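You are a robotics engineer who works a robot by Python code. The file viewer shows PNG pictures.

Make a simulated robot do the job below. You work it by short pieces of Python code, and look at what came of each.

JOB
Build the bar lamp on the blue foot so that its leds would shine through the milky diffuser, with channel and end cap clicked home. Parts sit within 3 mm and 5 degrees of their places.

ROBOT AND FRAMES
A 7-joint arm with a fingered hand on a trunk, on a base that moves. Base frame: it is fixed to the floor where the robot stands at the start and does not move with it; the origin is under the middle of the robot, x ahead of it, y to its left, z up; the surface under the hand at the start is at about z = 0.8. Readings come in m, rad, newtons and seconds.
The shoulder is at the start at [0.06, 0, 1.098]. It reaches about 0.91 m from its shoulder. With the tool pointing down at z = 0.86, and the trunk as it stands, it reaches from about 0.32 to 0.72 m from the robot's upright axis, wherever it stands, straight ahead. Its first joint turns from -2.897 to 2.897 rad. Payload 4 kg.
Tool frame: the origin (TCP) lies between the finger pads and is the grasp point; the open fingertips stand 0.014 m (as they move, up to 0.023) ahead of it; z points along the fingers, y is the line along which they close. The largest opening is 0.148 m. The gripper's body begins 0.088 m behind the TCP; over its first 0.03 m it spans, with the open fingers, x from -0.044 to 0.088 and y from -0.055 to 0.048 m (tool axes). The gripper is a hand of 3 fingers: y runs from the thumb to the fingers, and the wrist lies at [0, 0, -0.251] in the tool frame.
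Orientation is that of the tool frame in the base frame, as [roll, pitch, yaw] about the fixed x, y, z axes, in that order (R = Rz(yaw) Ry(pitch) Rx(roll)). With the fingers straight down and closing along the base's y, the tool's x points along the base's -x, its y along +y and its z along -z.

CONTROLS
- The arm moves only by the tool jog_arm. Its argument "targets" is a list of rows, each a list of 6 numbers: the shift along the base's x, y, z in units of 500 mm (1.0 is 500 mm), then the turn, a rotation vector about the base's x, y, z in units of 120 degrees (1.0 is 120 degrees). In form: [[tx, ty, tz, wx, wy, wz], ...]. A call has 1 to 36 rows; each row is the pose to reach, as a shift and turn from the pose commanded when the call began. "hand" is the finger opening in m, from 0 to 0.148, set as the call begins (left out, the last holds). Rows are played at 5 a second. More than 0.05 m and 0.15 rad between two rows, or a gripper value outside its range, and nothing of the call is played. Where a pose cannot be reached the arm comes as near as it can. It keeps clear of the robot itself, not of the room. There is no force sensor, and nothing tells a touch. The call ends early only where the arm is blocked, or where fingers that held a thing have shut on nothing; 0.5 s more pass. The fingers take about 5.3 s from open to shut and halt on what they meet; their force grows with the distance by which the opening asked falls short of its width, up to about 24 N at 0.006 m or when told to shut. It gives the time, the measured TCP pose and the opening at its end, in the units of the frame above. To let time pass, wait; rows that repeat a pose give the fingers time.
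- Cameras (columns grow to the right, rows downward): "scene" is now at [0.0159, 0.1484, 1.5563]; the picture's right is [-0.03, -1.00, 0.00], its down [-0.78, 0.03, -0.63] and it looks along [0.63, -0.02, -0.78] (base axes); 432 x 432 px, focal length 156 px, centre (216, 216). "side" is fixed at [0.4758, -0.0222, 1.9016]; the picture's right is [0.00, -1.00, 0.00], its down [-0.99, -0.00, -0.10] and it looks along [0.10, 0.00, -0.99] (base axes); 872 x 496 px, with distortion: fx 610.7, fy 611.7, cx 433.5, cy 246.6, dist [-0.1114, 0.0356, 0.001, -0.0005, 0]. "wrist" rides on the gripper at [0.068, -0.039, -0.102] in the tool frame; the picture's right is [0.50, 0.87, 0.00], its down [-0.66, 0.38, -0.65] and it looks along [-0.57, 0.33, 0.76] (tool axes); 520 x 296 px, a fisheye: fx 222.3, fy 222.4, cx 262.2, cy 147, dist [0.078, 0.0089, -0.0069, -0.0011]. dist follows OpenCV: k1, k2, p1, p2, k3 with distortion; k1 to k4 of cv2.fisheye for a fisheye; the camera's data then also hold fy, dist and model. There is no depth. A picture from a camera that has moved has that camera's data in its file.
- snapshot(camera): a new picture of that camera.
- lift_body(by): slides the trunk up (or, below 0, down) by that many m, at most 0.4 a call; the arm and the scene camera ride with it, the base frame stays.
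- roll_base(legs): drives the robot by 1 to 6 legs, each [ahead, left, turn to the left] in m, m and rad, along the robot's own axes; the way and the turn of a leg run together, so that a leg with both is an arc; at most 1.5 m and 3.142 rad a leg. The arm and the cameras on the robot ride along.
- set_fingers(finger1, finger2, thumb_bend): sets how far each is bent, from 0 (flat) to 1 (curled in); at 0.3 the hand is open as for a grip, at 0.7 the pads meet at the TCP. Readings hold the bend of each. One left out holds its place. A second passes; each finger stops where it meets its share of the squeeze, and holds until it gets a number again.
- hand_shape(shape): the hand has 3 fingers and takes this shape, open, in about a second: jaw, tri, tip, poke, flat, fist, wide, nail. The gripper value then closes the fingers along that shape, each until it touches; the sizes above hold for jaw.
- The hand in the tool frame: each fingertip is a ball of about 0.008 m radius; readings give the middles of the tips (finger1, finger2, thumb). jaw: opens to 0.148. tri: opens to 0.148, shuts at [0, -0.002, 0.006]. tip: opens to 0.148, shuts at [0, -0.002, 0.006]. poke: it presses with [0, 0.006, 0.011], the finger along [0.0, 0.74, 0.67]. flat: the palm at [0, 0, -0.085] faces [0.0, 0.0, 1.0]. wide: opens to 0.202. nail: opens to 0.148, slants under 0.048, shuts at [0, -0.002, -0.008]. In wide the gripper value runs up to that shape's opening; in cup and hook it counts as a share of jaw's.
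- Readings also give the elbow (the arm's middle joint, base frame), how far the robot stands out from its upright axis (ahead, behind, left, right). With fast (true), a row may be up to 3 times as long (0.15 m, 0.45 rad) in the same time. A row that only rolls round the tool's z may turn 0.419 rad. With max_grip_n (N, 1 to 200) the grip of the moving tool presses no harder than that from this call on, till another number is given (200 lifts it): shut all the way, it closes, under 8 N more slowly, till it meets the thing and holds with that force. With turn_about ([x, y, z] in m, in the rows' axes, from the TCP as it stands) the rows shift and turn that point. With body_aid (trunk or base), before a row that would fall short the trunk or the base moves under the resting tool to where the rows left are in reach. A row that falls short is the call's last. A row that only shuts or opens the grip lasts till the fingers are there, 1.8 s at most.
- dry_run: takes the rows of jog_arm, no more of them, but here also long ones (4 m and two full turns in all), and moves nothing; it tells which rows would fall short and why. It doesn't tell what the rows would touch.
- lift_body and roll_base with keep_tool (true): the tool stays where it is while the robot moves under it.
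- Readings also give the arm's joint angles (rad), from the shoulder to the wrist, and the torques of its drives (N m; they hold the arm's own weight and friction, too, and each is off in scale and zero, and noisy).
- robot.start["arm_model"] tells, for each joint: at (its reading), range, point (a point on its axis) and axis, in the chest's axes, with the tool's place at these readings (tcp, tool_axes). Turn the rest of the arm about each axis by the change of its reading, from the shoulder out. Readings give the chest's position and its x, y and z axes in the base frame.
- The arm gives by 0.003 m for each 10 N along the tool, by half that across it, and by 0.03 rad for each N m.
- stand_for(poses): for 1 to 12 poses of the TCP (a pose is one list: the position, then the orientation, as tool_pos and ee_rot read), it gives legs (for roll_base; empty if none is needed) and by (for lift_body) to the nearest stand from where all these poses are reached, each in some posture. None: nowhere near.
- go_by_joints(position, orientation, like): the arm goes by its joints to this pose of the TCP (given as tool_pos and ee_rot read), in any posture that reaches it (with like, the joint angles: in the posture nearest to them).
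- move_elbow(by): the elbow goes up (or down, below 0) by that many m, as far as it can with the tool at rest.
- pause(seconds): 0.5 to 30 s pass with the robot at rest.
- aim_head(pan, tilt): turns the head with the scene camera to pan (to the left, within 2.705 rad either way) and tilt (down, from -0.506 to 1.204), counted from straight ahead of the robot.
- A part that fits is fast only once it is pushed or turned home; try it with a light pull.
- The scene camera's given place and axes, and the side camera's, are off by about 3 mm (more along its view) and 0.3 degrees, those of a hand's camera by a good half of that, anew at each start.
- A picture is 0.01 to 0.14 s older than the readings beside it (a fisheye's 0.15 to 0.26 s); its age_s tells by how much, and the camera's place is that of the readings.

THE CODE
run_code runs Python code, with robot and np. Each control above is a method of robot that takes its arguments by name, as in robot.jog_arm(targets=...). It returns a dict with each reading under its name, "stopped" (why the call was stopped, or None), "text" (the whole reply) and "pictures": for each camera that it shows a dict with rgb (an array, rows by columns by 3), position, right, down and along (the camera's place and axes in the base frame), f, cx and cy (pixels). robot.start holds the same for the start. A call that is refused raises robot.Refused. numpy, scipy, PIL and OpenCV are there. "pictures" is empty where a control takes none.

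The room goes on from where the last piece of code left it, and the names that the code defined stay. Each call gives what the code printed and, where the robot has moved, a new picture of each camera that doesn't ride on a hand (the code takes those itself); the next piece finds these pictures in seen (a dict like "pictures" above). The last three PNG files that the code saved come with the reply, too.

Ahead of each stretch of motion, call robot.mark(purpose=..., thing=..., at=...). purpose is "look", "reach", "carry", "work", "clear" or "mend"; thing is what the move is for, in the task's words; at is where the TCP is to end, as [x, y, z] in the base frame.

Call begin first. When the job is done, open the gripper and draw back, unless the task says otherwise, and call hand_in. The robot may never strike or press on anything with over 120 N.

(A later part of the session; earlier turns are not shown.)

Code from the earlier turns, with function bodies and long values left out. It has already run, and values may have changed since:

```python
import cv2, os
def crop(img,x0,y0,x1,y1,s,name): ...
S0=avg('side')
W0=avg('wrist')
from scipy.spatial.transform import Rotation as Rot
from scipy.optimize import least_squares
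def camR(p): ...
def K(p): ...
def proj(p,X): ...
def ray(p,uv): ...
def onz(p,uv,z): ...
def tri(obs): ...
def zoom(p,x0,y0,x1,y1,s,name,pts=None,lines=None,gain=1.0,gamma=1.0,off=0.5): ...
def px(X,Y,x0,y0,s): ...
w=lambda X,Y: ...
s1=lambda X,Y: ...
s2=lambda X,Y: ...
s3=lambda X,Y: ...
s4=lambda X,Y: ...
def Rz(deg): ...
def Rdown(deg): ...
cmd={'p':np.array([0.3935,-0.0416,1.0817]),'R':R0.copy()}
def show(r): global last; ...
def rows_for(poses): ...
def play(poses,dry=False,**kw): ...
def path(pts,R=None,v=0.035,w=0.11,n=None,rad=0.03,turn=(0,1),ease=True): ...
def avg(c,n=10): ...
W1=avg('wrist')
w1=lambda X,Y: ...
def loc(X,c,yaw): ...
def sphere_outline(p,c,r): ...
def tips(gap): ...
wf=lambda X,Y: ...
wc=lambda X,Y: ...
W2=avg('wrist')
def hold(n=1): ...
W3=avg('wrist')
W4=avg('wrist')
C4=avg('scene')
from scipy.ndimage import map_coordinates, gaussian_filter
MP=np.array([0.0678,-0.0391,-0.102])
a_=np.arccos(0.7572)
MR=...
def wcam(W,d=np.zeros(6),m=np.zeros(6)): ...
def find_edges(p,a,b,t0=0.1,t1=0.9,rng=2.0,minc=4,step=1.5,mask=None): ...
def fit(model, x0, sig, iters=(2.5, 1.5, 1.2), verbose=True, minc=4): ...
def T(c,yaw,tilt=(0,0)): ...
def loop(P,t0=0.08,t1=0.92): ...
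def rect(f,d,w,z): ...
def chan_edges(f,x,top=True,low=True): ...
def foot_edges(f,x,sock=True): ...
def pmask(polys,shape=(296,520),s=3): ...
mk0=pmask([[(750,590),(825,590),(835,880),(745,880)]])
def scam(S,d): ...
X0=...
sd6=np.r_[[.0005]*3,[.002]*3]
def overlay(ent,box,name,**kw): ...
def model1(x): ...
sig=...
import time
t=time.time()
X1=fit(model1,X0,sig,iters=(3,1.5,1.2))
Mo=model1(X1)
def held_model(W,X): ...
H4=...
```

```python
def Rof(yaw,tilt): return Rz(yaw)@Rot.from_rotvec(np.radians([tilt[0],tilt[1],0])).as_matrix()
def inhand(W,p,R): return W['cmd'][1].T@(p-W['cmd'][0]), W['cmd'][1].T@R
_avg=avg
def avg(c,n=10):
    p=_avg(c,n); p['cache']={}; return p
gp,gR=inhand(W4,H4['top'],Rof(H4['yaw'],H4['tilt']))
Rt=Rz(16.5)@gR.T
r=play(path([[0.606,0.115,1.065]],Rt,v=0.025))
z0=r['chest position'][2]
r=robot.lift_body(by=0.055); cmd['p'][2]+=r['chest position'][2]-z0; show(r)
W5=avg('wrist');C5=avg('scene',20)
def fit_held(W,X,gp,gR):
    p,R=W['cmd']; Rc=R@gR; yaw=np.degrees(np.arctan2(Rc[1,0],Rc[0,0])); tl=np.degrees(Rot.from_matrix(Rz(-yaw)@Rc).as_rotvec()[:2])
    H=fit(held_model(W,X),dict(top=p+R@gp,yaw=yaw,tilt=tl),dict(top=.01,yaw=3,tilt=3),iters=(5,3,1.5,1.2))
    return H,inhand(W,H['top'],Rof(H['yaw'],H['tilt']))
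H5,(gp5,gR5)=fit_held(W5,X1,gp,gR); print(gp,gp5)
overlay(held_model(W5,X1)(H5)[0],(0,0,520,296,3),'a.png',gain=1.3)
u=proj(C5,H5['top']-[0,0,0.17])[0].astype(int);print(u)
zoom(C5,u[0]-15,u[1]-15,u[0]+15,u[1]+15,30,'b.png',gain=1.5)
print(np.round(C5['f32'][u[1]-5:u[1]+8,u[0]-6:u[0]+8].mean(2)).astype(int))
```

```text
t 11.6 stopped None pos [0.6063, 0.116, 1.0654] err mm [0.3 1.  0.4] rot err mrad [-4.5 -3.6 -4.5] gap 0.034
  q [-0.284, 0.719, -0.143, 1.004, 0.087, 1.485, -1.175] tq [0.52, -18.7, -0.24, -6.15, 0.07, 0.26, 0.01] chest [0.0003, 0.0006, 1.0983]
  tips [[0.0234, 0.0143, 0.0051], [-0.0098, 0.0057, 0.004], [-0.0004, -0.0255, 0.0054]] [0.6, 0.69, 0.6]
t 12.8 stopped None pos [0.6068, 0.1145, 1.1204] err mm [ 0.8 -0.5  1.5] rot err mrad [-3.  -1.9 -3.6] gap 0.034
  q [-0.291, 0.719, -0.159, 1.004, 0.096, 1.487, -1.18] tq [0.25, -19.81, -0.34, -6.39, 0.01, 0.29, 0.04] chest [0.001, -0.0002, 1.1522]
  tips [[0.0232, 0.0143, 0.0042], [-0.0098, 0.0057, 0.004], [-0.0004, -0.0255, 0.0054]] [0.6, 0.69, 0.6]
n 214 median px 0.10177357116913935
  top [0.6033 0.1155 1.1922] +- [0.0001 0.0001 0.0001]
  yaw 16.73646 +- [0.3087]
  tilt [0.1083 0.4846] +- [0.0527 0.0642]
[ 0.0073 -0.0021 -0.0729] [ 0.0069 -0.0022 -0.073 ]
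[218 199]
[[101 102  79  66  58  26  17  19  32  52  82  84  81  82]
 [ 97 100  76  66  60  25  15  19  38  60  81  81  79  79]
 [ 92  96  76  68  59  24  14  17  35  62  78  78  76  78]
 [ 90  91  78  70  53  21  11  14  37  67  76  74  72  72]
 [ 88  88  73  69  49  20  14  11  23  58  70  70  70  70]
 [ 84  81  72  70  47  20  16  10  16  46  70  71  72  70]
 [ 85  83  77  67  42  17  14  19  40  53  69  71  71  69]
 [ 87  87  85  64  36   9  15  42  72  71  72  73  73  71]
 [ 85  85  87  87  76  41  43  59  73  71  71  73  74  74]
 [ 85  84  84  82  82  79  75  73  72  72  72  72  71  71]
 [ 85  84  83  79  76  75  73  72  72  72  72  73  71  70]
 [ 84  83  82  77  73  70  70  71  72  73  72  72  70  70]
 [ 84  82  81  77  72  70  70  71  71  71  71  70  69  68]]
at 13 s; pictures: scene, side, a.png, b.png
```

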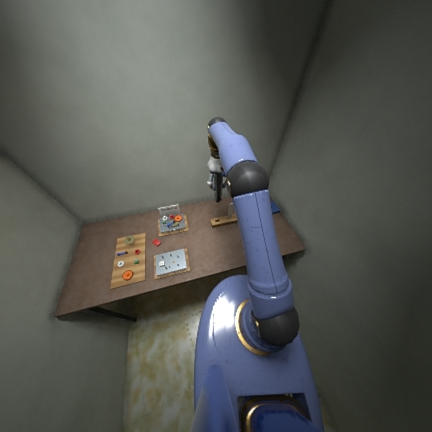

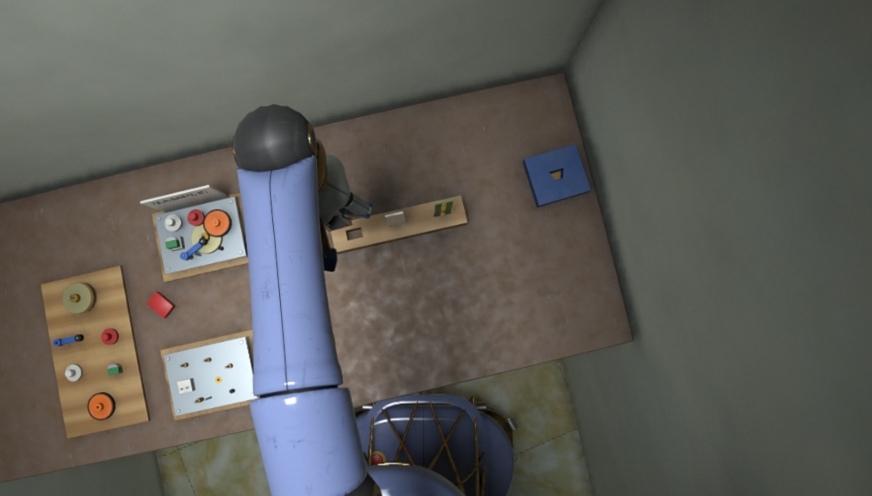

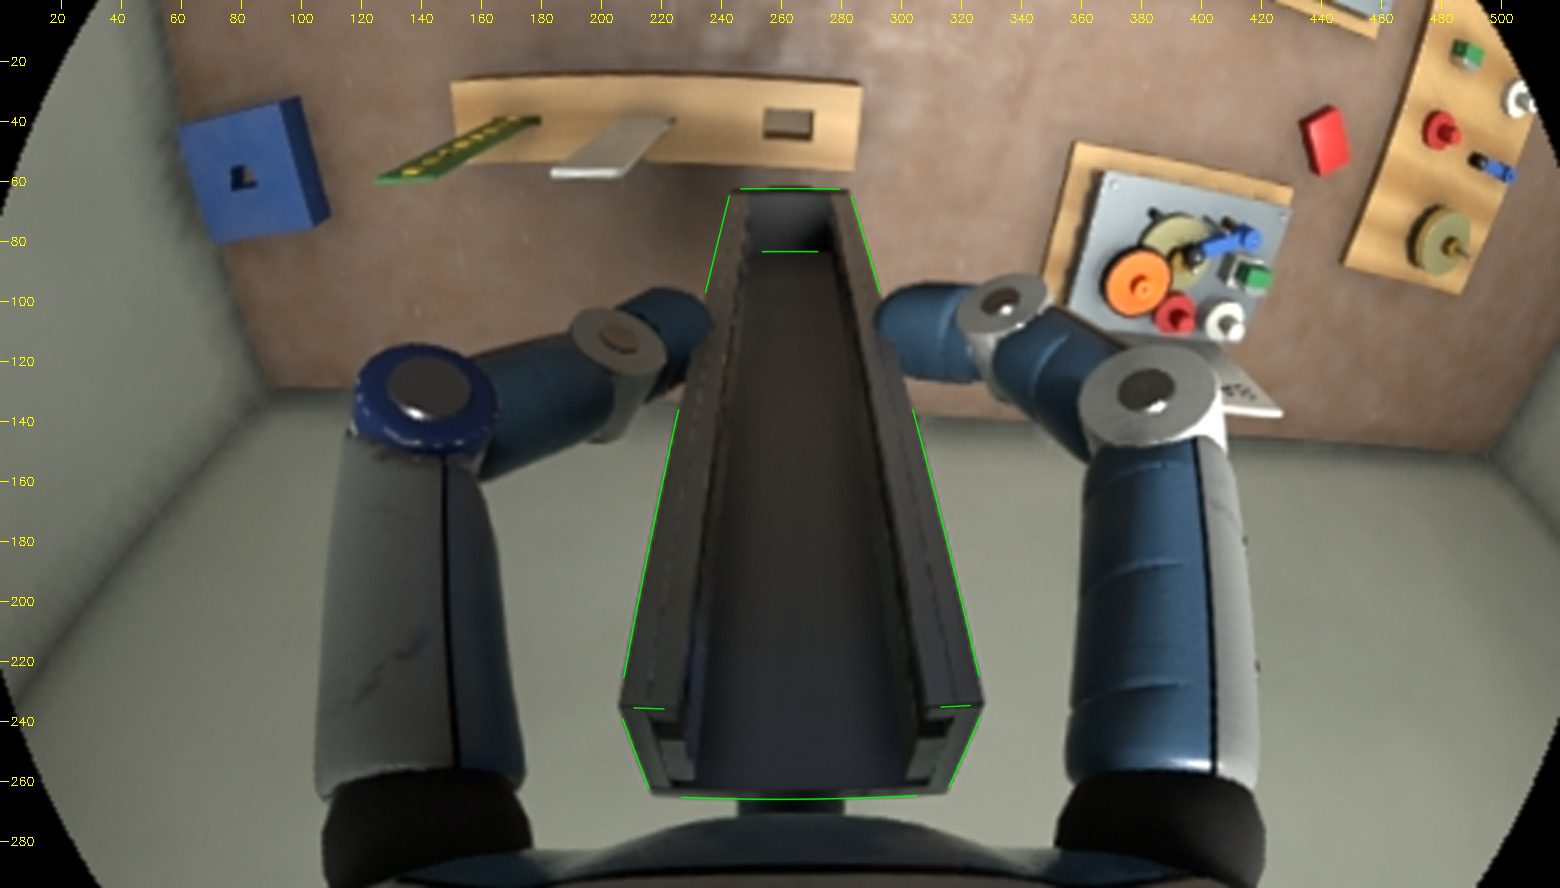

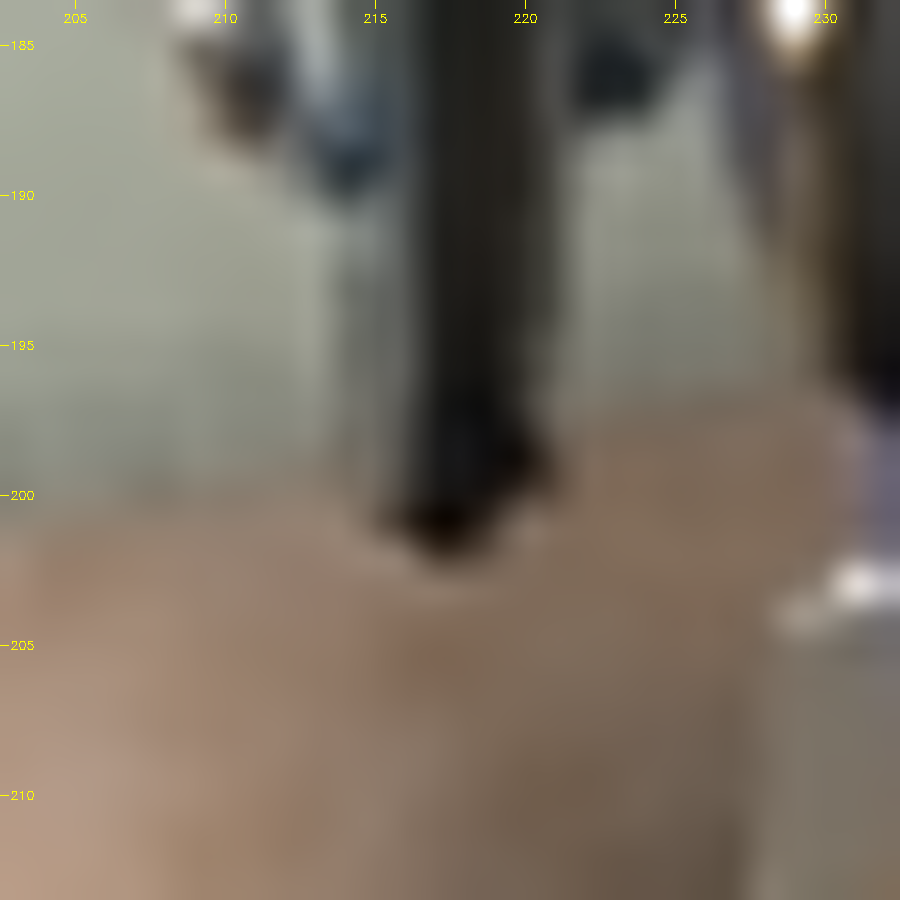

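```python
fc=T(H5['top'],H5['yaw'],H5['tilt']); c5=wcam(W5,np.zeros(6),X1['m'])
def ten(fc,l,a=.007,b=.013,d=.008): 
    z=-.17-l; return [fc(-d,-a,z),fc(-d,a,z),fc(d,b,z),fc(d,-b,z),fc(-d,-a,z)]
zoom(c5,235,28,295,75,22,'a.png',gain=2)
for l in (0.01,0.014,0.018,0.022): print(l,proj(c5,ten(fc,l)[:2]).ravel(),proj(C5,ten(fc,l)[:2]).ravel())
print(proj(C5,rect(fc,.022,.036,-.17)))
print(np.round(W5['f32'][58:68,240:286:2].mean(2)).astype(int))
S5=avg('side')
zoom(S5,325,210,385,260,20,'b.png',gain=1.2)
```

```text
0.01 [255.5534  62.5683 270.072   62.5935] [220.1293 201.2916 217.6352 201.9004]
0.014 [255.6416  61.4411 269.926   61.466 ] [220.1145 201.8221 217.6297 202.4305]
0.018 [255.7271  60.3508 269.7846  60.3754] [220.0999 202.3487 217.6242 202.9566]
0.022 [255.81    59.2956 269.6475  59.3199] [220.0853 202.8714 217.6188 203.4788]
[[222.3292 199.8535]
 [215.843  201.4288]
 [214.5114 198.6166]
 [220.9069 197.0908]]
[[ 44  45  48  52  59  62  68  70  72  73  74  74  75  81  86  87  93  92  91  94  98 103 109]
 [ 44  45  48  51  57  62  66  68  71  73  73  73  74  82  88  89  94  92  92  95  99 105 109]
 [ 44  45  48  52  57  62  65  68  71  72  72  73  74  81  88  90  93  91  91  94 100 105 107]
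 [ 44  46  48  53  58  63  67  68  68  69  64  65  66  72  78  87  93  92  92  96 102 105 107]
 [ 44  46  46  48  52  56  58  60  41  31  30  31  30  32  34  58  82  82  84  88  92  97 108]
 [ 45  46  33  29  31  31  32  32  25  21  22  23  23  22  20  29  40  41  42  46  48  63 106]
 [ 44  47  40  37  39  31  33  36  38  40  40  41  41  39  38  35  32  32  32  44  42  55 105]
 [ 45  48  52  52  53  45  48  49  51  53  54  54  54  52  51  48  45  42  44  61  60  62 104]
 [ 44  48  56  55  57  50  52  53  54  56  56  56  56  55  53  50  48  45  45  66  65  64  98]
 [ 44  48  56  54  56  48  51  51  53  54  54  54  54  53  51  48  46  43  42  63  65  64  90]]
at 13 s; pictures: a.png, b.png
```

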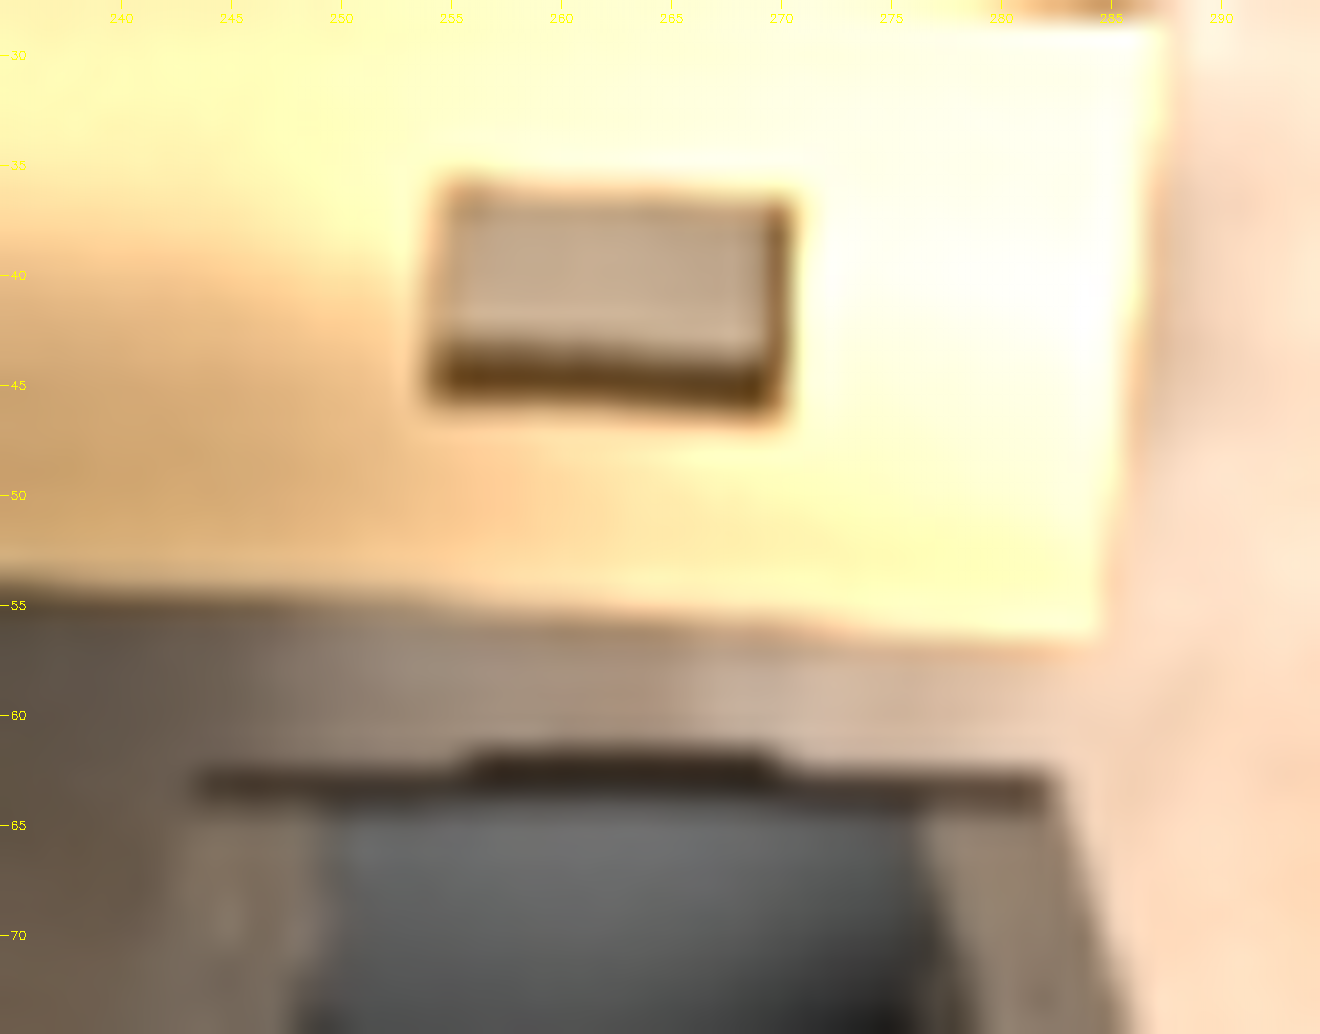

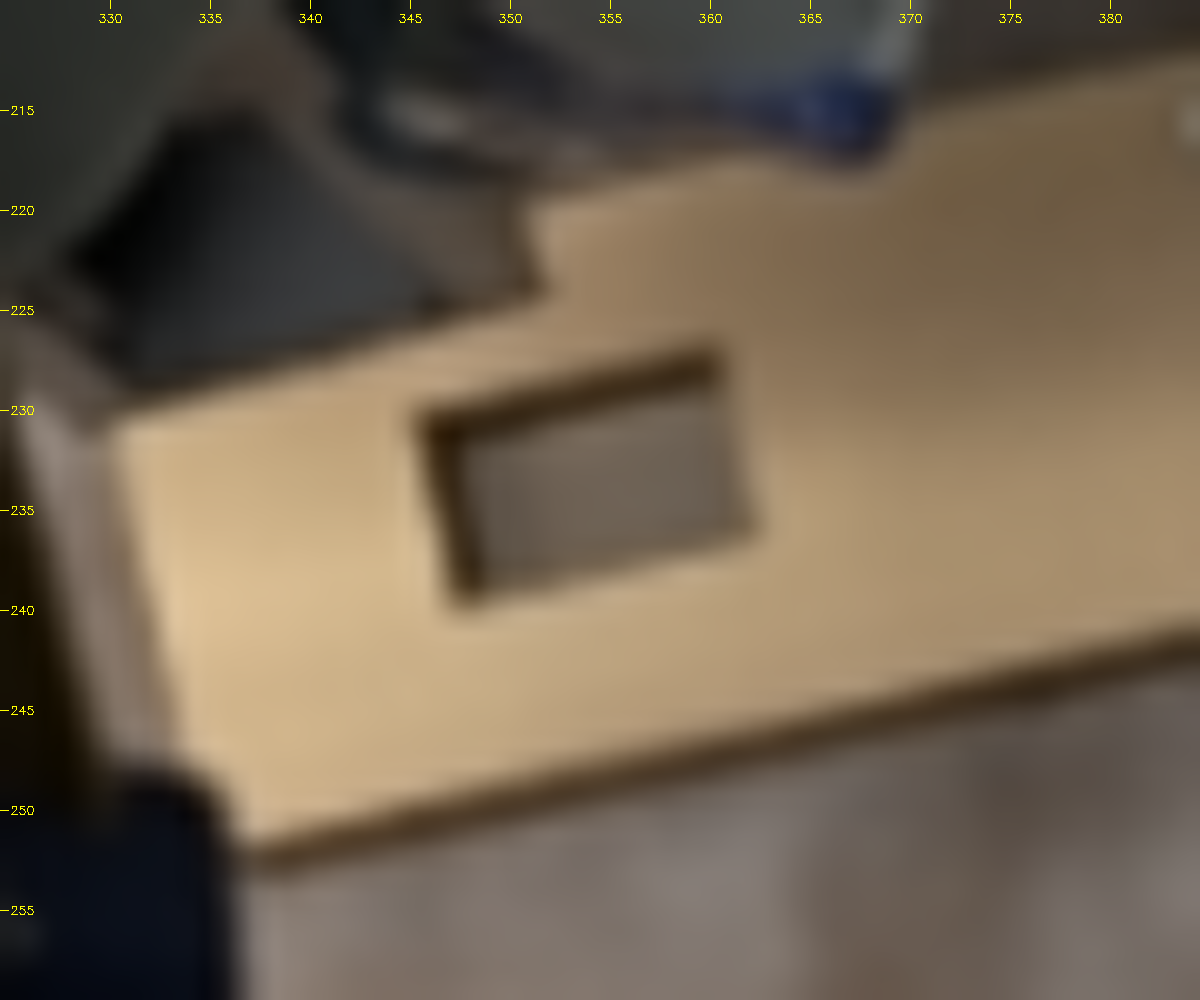

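```python
def chest(r): return np.array(r['chest position']),Rot.from_matrix(np.array(r['chest axes']).T).as_matrix()
def drive(legs,**kw):
    c0,A0=chest(last); r=robot.roll_base(legs=legs,**kw); c1,A1=chest(r); D=A1@A0.T
    cmd['p']=c1+D@(cmd['p']-c0); cmd['R']=D@cmd['R']; show(r); print(r['robot x, y, heading'],r['chest axes']); return r
robot.mark(purpose='carry',thing='channel',at=[0.713,-0.248,0.937])
r=drive([[0.088,-0.135,0.0]])
```

```text
t 14.7 stopped None pos [0.6948, -0.0206, 1.12] err mm [0.7 1.4 2.1] rot err mrad [ 1.4 -0.8  0.4] gap 0.0338
  q [-0.288, 0.723, -0.155, 0.997, 0.098, 1.491, -1.185] tq [0.17, -19.34, -0.54, -5.92, -0.03, 0.14, 0.05] chest [0.0891, -0.1371, 1.1512]
  tips [[0.0232, 0.0144, 0.005], [-0.0098, 0.0057, 0.004], [-0.0004, -0.0255, 0.0054]] [0.6, 0.69, 0.6]
[0.0932, -0.1368, 0.003] [[1.0, -0.0002, -0.0001], [0.0002, 1.0, -0.0003], [0.0001, 0.0003, 1.0]]
at 15 s; pictures: scene, side
```

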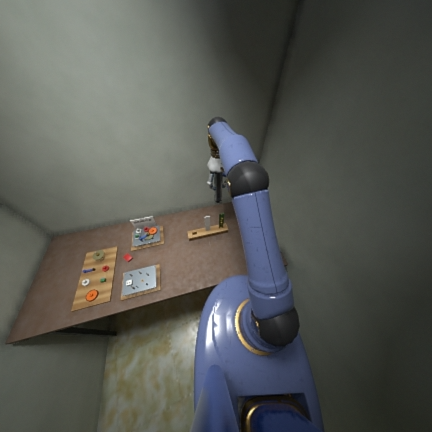

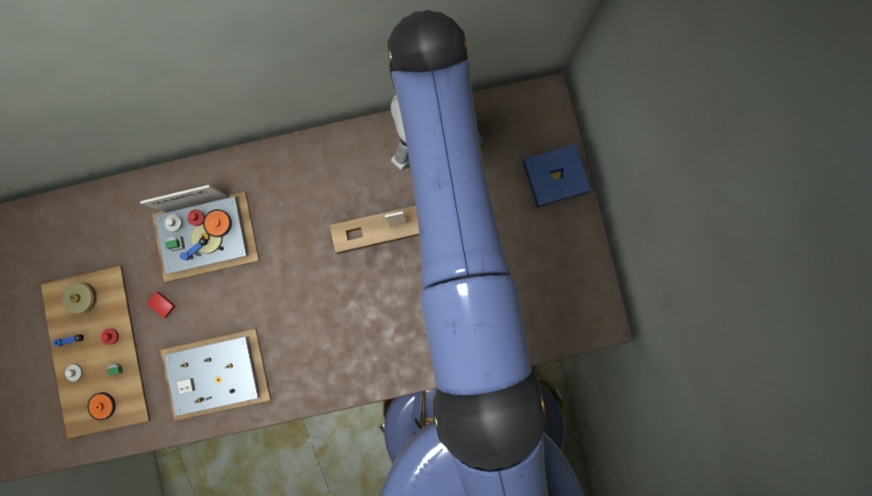

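```python
W6=avg('wrist')
for Wk,pts in ((W0,[(330,382),(362,232),(252,390)]),(W1,[(333,383),(513,297),(256,390)]),(W2,[(382,383),(568,316),(306,390)]),(W4,[(430,388),(618,340),(352,395)])):
    c=wcam(Wk); p,R=Wk['cmd']; d=ray(c,np.array(pts)/3-.5)@R; print(np.round(MP+d*((0.009-MP[0])/d[:,0])[:,None],4).ravel())
zoom(S0,540,0,680,130,7,'a.png',gain=2)
zoom(W6,0,0,520,296,3,'b.png',gain=1.5)
zoom(W1,0,120,130,230,8,'c.png',gain=2)
```

```text
[ 0.009  -0.0649 -0.0475  0.009  -0.0769 -0.0179  0.009  -0.0716 -0.0532]
[ 0.009  -0.0646 -0.0474  0.009  -0.052  -0.0176  0.009  -0.0713 -0.053 ]
[ 0.009  -0.0598 -0.0443  0.009  -0.0434 -0.0163  0.009  -0.0666 -0.05  ]
[ 0.009  -0.0546 -0.042   0.009  -0.035  -0.0167  0.009  -0.0618 -0.048 ]
at 15 s; pictures: a.png, b.png, c.png
```

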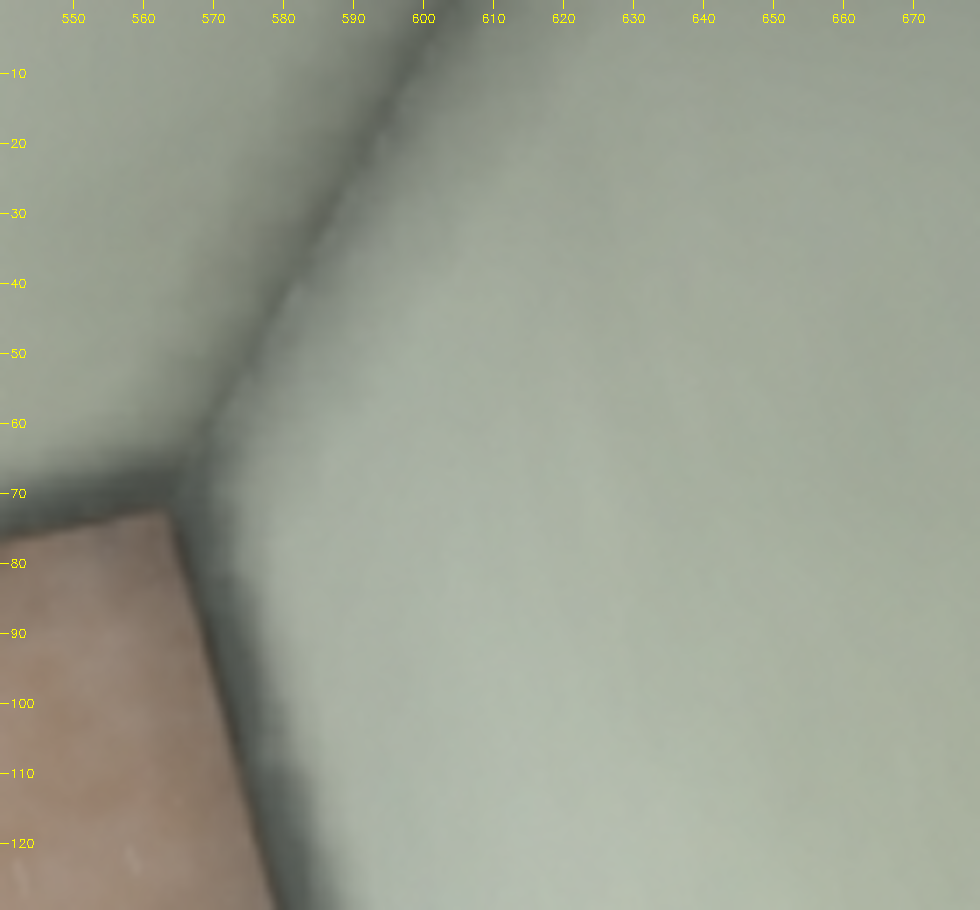

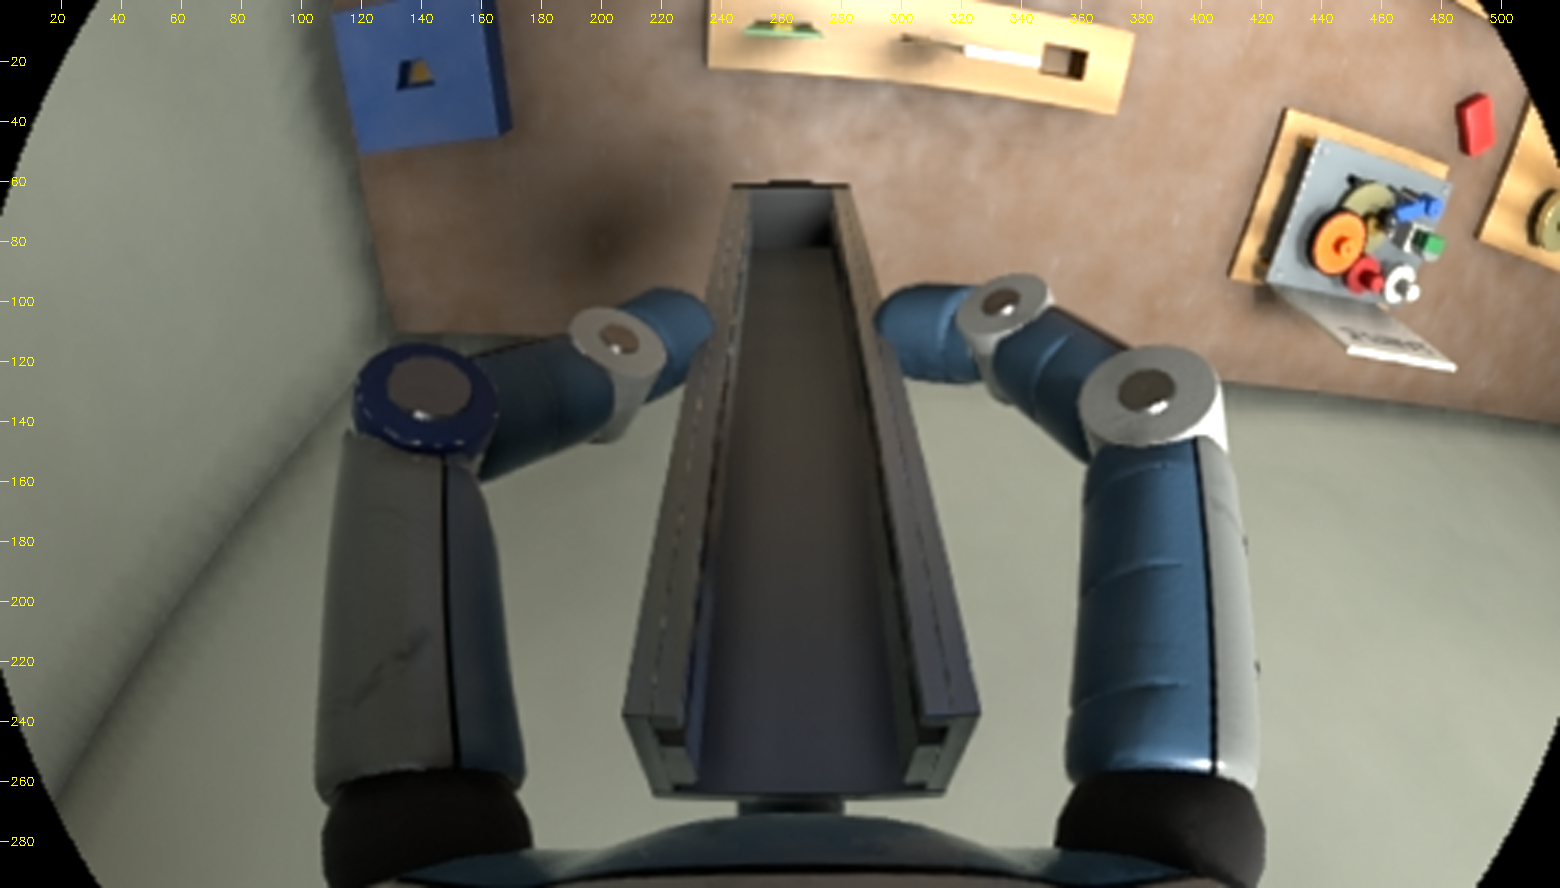

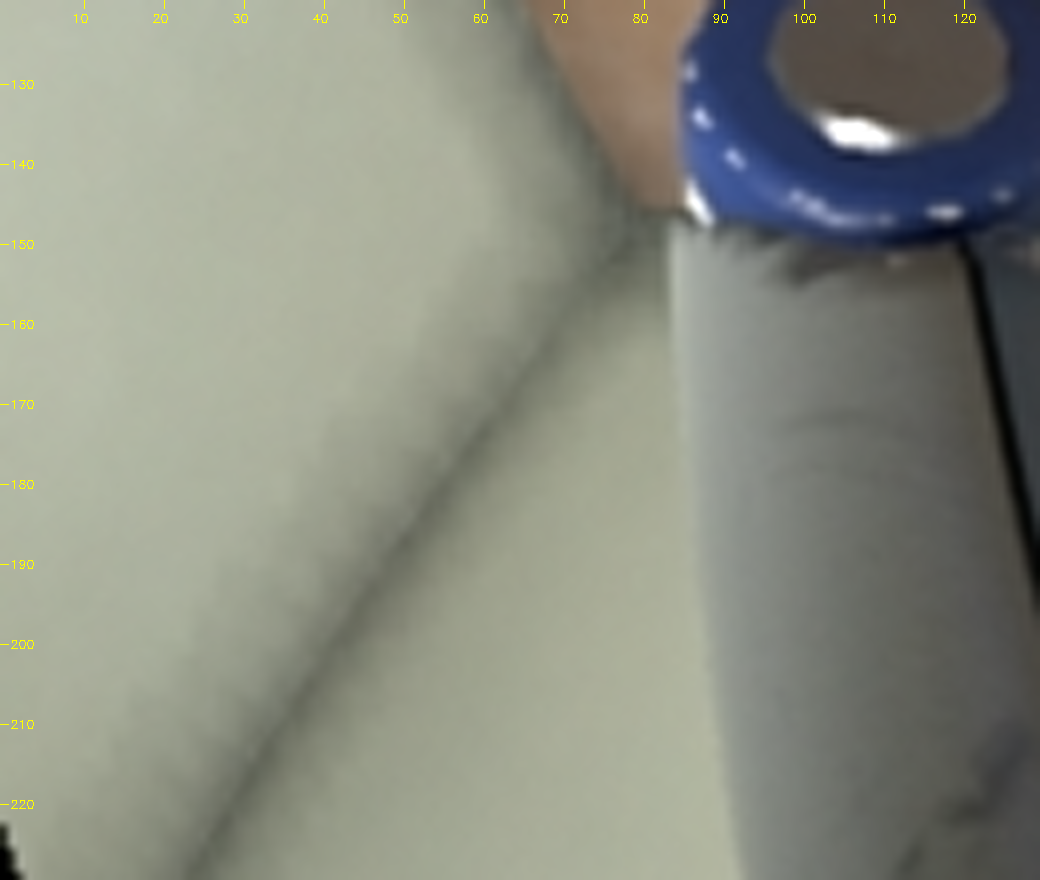

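```python
A=[];b=[]
for c,uvs in ((S0,[px(425,40,540,0,7),px(325,220,540,0,7),px(270,320,540,0,7)]),(wcam(W1),[px(230,810,0,120,8),px(400,550,0,120,8),px(540,350,0,120,8)]),(wcam(W6),[px(60,800,0,0,3),px(200,570,0,0,3)]),(wcam(W0),[px(130,870,0,0,3),px(240,635,0,0,3)])):
    for d in ray(c,uvs):
        n=np.array([-d[1],d[0]]);n/=np.linalg.norm(n);A.append(n);b.append(n@c['position'][:2]); print(np.degrees(np.arctan2(d[1],d[0])))
corner=np.linalg.lstsq(np.array(A),np.array(b),rcond=None)[0]; nw=np.array([-.218,.976]); print(corner,np.array(A)@corner-b,'foot to wall',nw@(X1['foot'][:2]-corner))
H6,(gp6,gR6)=fit_held(W6,X1,gp5,gR5); print(gp6)
```

```text
-29.065472924799586
-29.033155364583003
-29.026896849692097
-43.10794568645867
-43.06951165060988
-43.187381797714245
-37.222557022164544
-37.611508912795045
-17.74655110928482
-17.873639332037996
[ 0.9272 -0.2735] [-0.0003 -0.0006 -0.0007  0.     -0.0004  0.0008 -0.0011  0.0015 -0.0003  0.0011] foot to wall 0.07210006114249357
n 221 median px 0.10568132951596647
  top [ 0.6932 -0.0209  1.191 ] +- [0.0001 0.0001 0.0001]
  yaw 16.71405 +- [0.3254]
  tilt [0.09   1.7142] +- [0.0494 0.0695]
[ 0.0053 -0.0013 -0.0729]
at 15 s; pictures: none, as the robot has not moved
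```

```python
def pose_for(gp,gR,top,Rc):
    R=Rc@gR.T; return np.array(top)-R@gp,R
cmd['p']+=np.array([0.5,0.6,1.5])*1e-3
p,R=pose_for(gp6,gR6,X1['foot']+[0,0.001,0.184+0.05],Rz(16.5)); print(p)
pp=path([[0.708,-0.17,1.08],p],R,rad=0.08); play(pp,dry=True)
r=play(pp)
W7=avg('wrist')
H7,(gp7,gR7)=fit_held(W7,X1,gp6,gR6); print(gp7)
def foot_model(W,X,mask=None):
    def mod(x):
        ff=T(x['foot'],x['fyaw'],x['ft']); P=rect(ff,x['fD'],x['fW'],0)
        return [(wcam(W,np.zeros(6),X['m']),foot_edges(ff,x),mask)]
    return mod
F0=dict(X1,ft=np.zeros(2))
overlay(foot_model(W7,X1)(F0)[0],(130,0,400,150,5),'a.png',gain=1.5)
```

```text
[ 0.7186 -0.2464  0.9858]
every row is in reach
fingertips at the last pose, as now bent (base frame): [[0.699, -0.227, 0.982], [0.73, -0.242, 0.982], [0.713, -0.27, 0.982]]
t 17.2 stopped None pos [0.7179, -0.2456, 0.9871] err mm [-0.7  0.8  1.3] rot err mrad [ 3.2  0.6 -3.5] gap 0.0335
  q [0.106, 0.873, -0.147, 1.141, 0.11, 1.168, -1.583] tq [-0.16, -21.24, -0.68, -5.64, -0.06, 0.06, 0.08] chest [0.089, -0.1372, 1.1512]
  tips [[0.0232, 0.0144, 0.005], [-0.0098, 0.0057, 0.004], [-0.0004, -0.0255, 0.0054]] [0.6, 0.69, 0.6]
n 215 median px 0.11488718280225829
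  top [ 0.7164 -0.2458  1.0589] +- [0.0001 0.0001 0.0001]
  yaw 16.49666 +- [0.3493]
  tilt [0.1467 0.4676] +- [0.0448 0.0713]
[ 0.0045 -0.0011 -0.073 ]
at 17 s; pictures: scene, side, a.png
```

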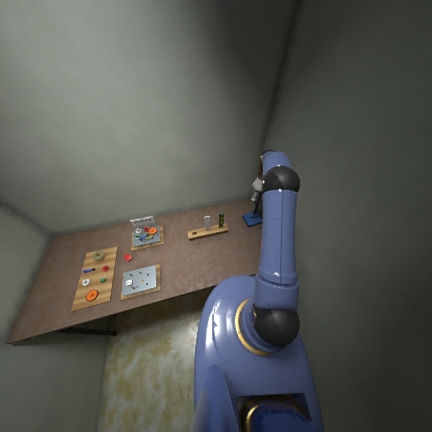

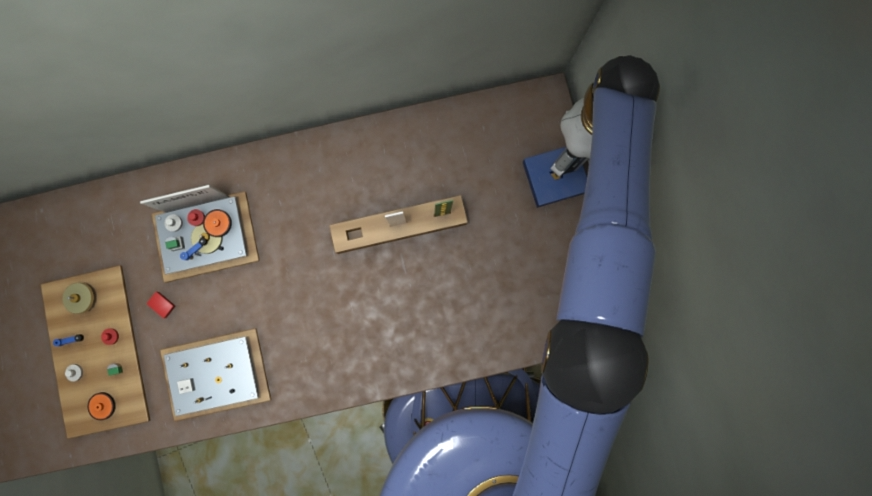

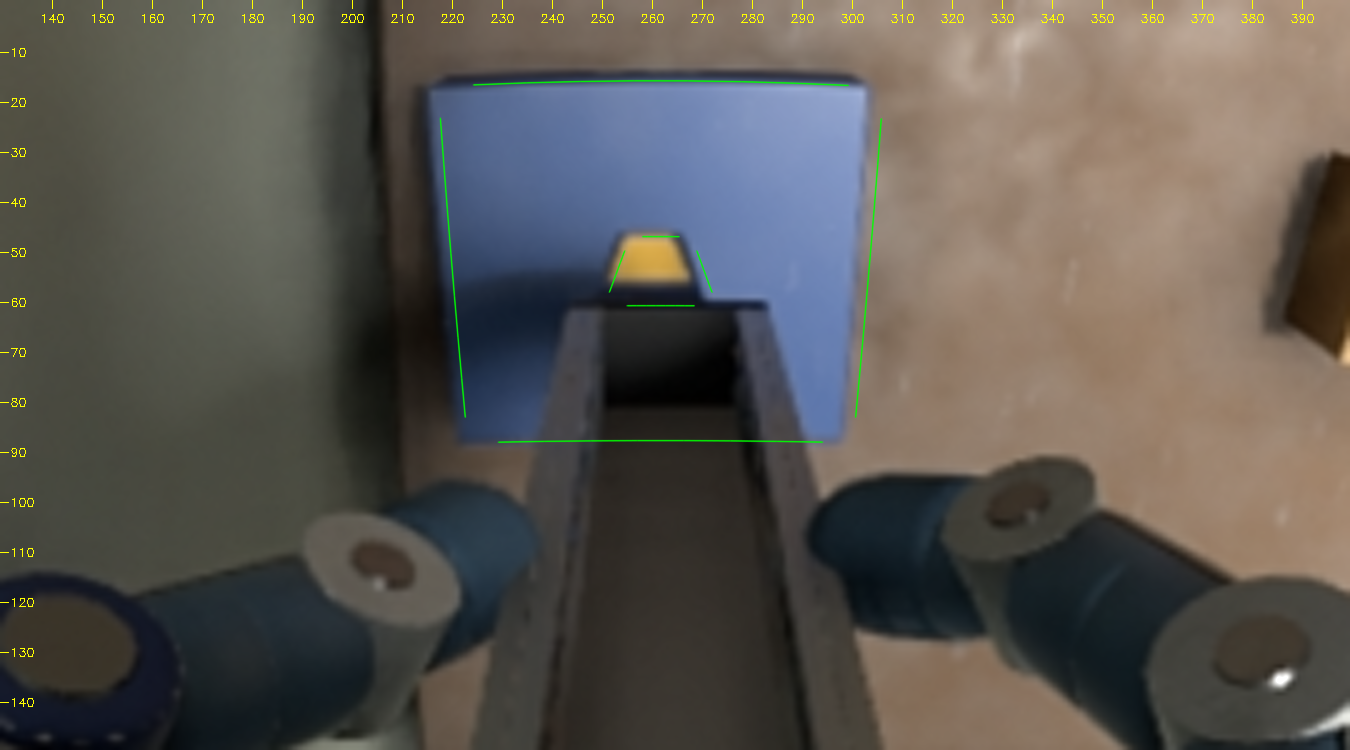

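```python
def foot_model(W,X,sock=True):
    def mod(x):
        ff=T(x['foot'],x['fyaw'],x['ft']); P=rect(ff,x['fD'],x['fW'],0); E=foot_edges(ff,x)
        E=[E[0],(P[1],P[2],.05,.8),(P[3],P[0],.2,.95),(P[2],P[3],.02,.06),(P[2],P[3],.85,.97)]+([E[4],E[5],E[7]] if sock else [])
        return [(wcam(W,np.zeros(6),X['m']),E,None)]
    return mod
F7=fit(foot_model(W7,X1),dict(F0,foot=F0['foot']+[0,-.0025,0]),dict(foot=np.array([.005,.005,.001]),fyaw=2,fD=.001,fW=.0005,s0=.001,sa=.001,sb=.001,sy=.001,ft=.3),iters=(2,1.2,1))
overlay(foot_model(W7,X1)(F7)[0],(205,5,315,100,11),'a.png',gain=1.5)
fc=T(H7['top'],H7['yaw'],H7['tilt']); print(fc(0,0,-.184))
print(proj(wcam(W7,np.zeros(6),X1['m']),ten(fc,.014)[:2]))
fc6=T(H6['top'],H6['yaw'],H6['tilt']); c6=wcam(W6,np.zeros(6),X1['m']); t6=ten(fc6,.014); print(proj(c6,t6[:2]),find_edges(c6,t6[0],t6[1],.2,.8,rng=1)[:,2])
print(np.round(W6['f32'][58:63,252:274].mean(2)).astype(int))
# rack hole against where the channel stood
def hm(x):
    f=T([*x['c'],X1['rack'][2]],X1['ryaw']); return [(scam(S5,X1['ds']),loop(rect(f,x['d'],x['w'],0),.2,.8),None)]
h=fit(hm,dict(c=X1['ch'],d=.017,w=.027),dict(c=.003,d=.003,w=.003),iters=(1,.8)); print(X1['ch'])
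```

```text
n 129 median px 0.10414049068658514
  foot [ 0.717  -0.2496  0.8238] +- [0.0003 0.0001 0.0008]
  fyaw 16.6496 +- [0.1969]
  fD 0.08943 +- [0.0004]
  fW 0.09878 +- [0.0003]
  s0 -0.00861 +- [0.0004]
  sa 0.01421 +- [0.001]
  sb 0.02706 +- [0.0009]
  sy 0.00077 +- [0.0005]
  ft [ 0.0145 -0.0815] +- [0.2934 0.2937]
[ 0.7148 -0.2458  0.8749]
[[255.8943  58.7063]
 [270.2706  58.7497]]
[[255.6085  59.3749]
 [269.9562  59.4029]] [59.5661 59.5643 59.5665 59.5727 59.583 ]
[[ 90  92  93  94  95  96  98 100 102 104 106 107 107 106 106 107 109 111 113 114 114 115]
 [ 91  93  95  96  91  88  89  91  94  95  96  97  98  97  97  98 100 103 108 114 117 117]
 [ 88  89  89  82  56  38  37  37  39  39  39  40  40  40  40  41  42  45  70  98 111 113]
 [ 36  37  36  34  23  17  18  18  18  18  19  19  19  20  19  19  19  19  29  42  47  48]
 [ 26  26  26  27  28  29  30  30  30  31  30  31  31  31  31  31  31  30  29  28  27  26]]
n 20 median px 0.03319149485400162
  c [0.6063 0.1175] +- [0.0003 0.0004]
  d 0.01809 +- [0.0006]
  w 0.02787 +- [0.0007]
[0.6069 0.1175]
at 17 s; pictures: a.png
```

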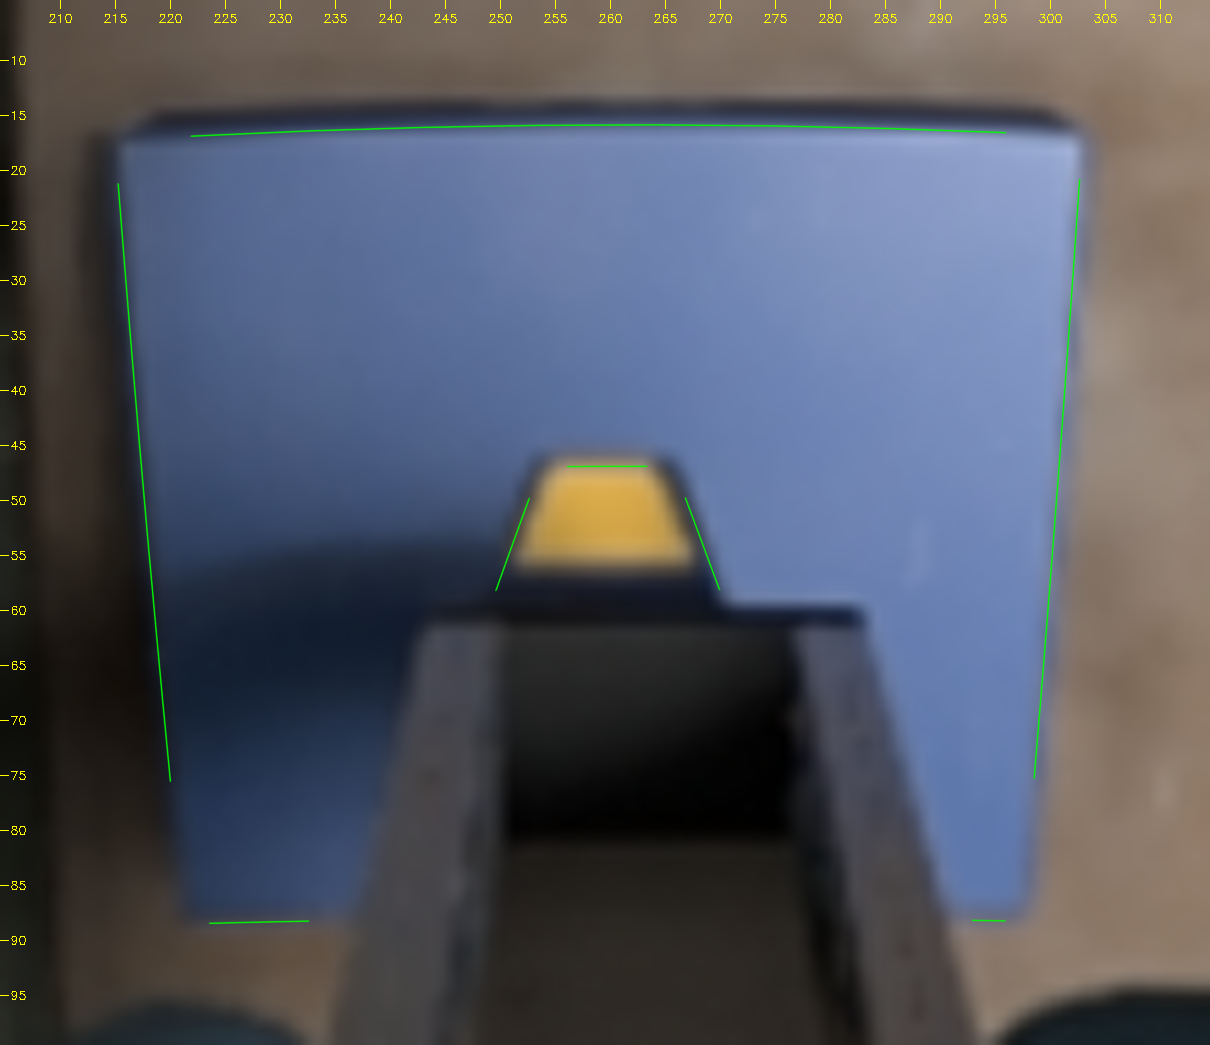

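```python
sock=F7['foot']+Rz(16.6)@[0,0.0006,0.0004]
p,R=pose_for(gp7,gR7,sock+Rz(16.6)@[0.0004,0,0.184+0.004],Rz(16.6)); print(p)
r=play(path([p],R,v=0.015))
W8=avg('wrist')
H8,(gp8,gR8)=fit_held(W8,X1,gp7,gR7); print(gp8)
F8=fit(foot_model(W8,X1,False),dict(F7),dict(foot=np.array([.005,.005,.001]),fyaw=2,fD=.0005,fW=.0005,ft=.3),iters=(2,1.2,1))
fc=T(H8['top'],H8['yaw'],H8['tilt']); print(fc(0,0,-.184), loc(fc(0,0,-.184),F8['foot'],F8['fyaw'])*1e3)
ent=foot_model(W8,X1)(F8)[0]
overlay(ent,(200,5,325,110,10),'a.png',gain=1.5)
zoom(W8,235,45,290,85,22,'b.png',gain=2)
```

```text
[ 0.7201 -0.2496  0.9391]
t 18.8 stopped None pos [0.721, -0.2485, 0.9414] err mm [0.9 1.1 2.3] rot err mrad [ 1.3  0.4 -4.2] gap 0.0335
  q [0.098, 0.939, -0.168, 1.173, 0.141, 1.065, -1.606] tq [0.36, -21.53, -0.68, -5.4, 0.03, 0.12, 0.03] chest [0.0889, -0.1372, 1.1515]
  tips [[0.0232, 0.0144, 0.005], [-0.0098, 0.0057, 0.004], [-0.0004, -0.0255, 0.0054]] [0.6, 0.69, 0.6]
n 223 median px 0.10195400724472806
  top [ 0.7176 -0.2488  1.0121] +- [0.0001 0.0001 0.0001]
  yaw 16.40811 +- [0.3112]
  tilt [-0.0554  0.2495] +- [0.0431 0.0646]
[ 0.0041 -0.0009 -0.0729]
n 110 median px 0.10495772779533122
  foot [ 0.7165 -0.2494  0.8242] +- [0.0003 0.0001 0.0008]
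  fyaw 16.74752 +- [0.1761]
  fD 0.08943 +- [0.0005]
  fW 0.09901 +- [0.0003]
  ft [-0.0148 -0.1282] +- [0.2984 0.2918]
[ 0.7169 -0.2492  0.8281] [[0.4105 0.025  3.8855]]
at 19 s; pictures: scene, side, a.png, b.png
```

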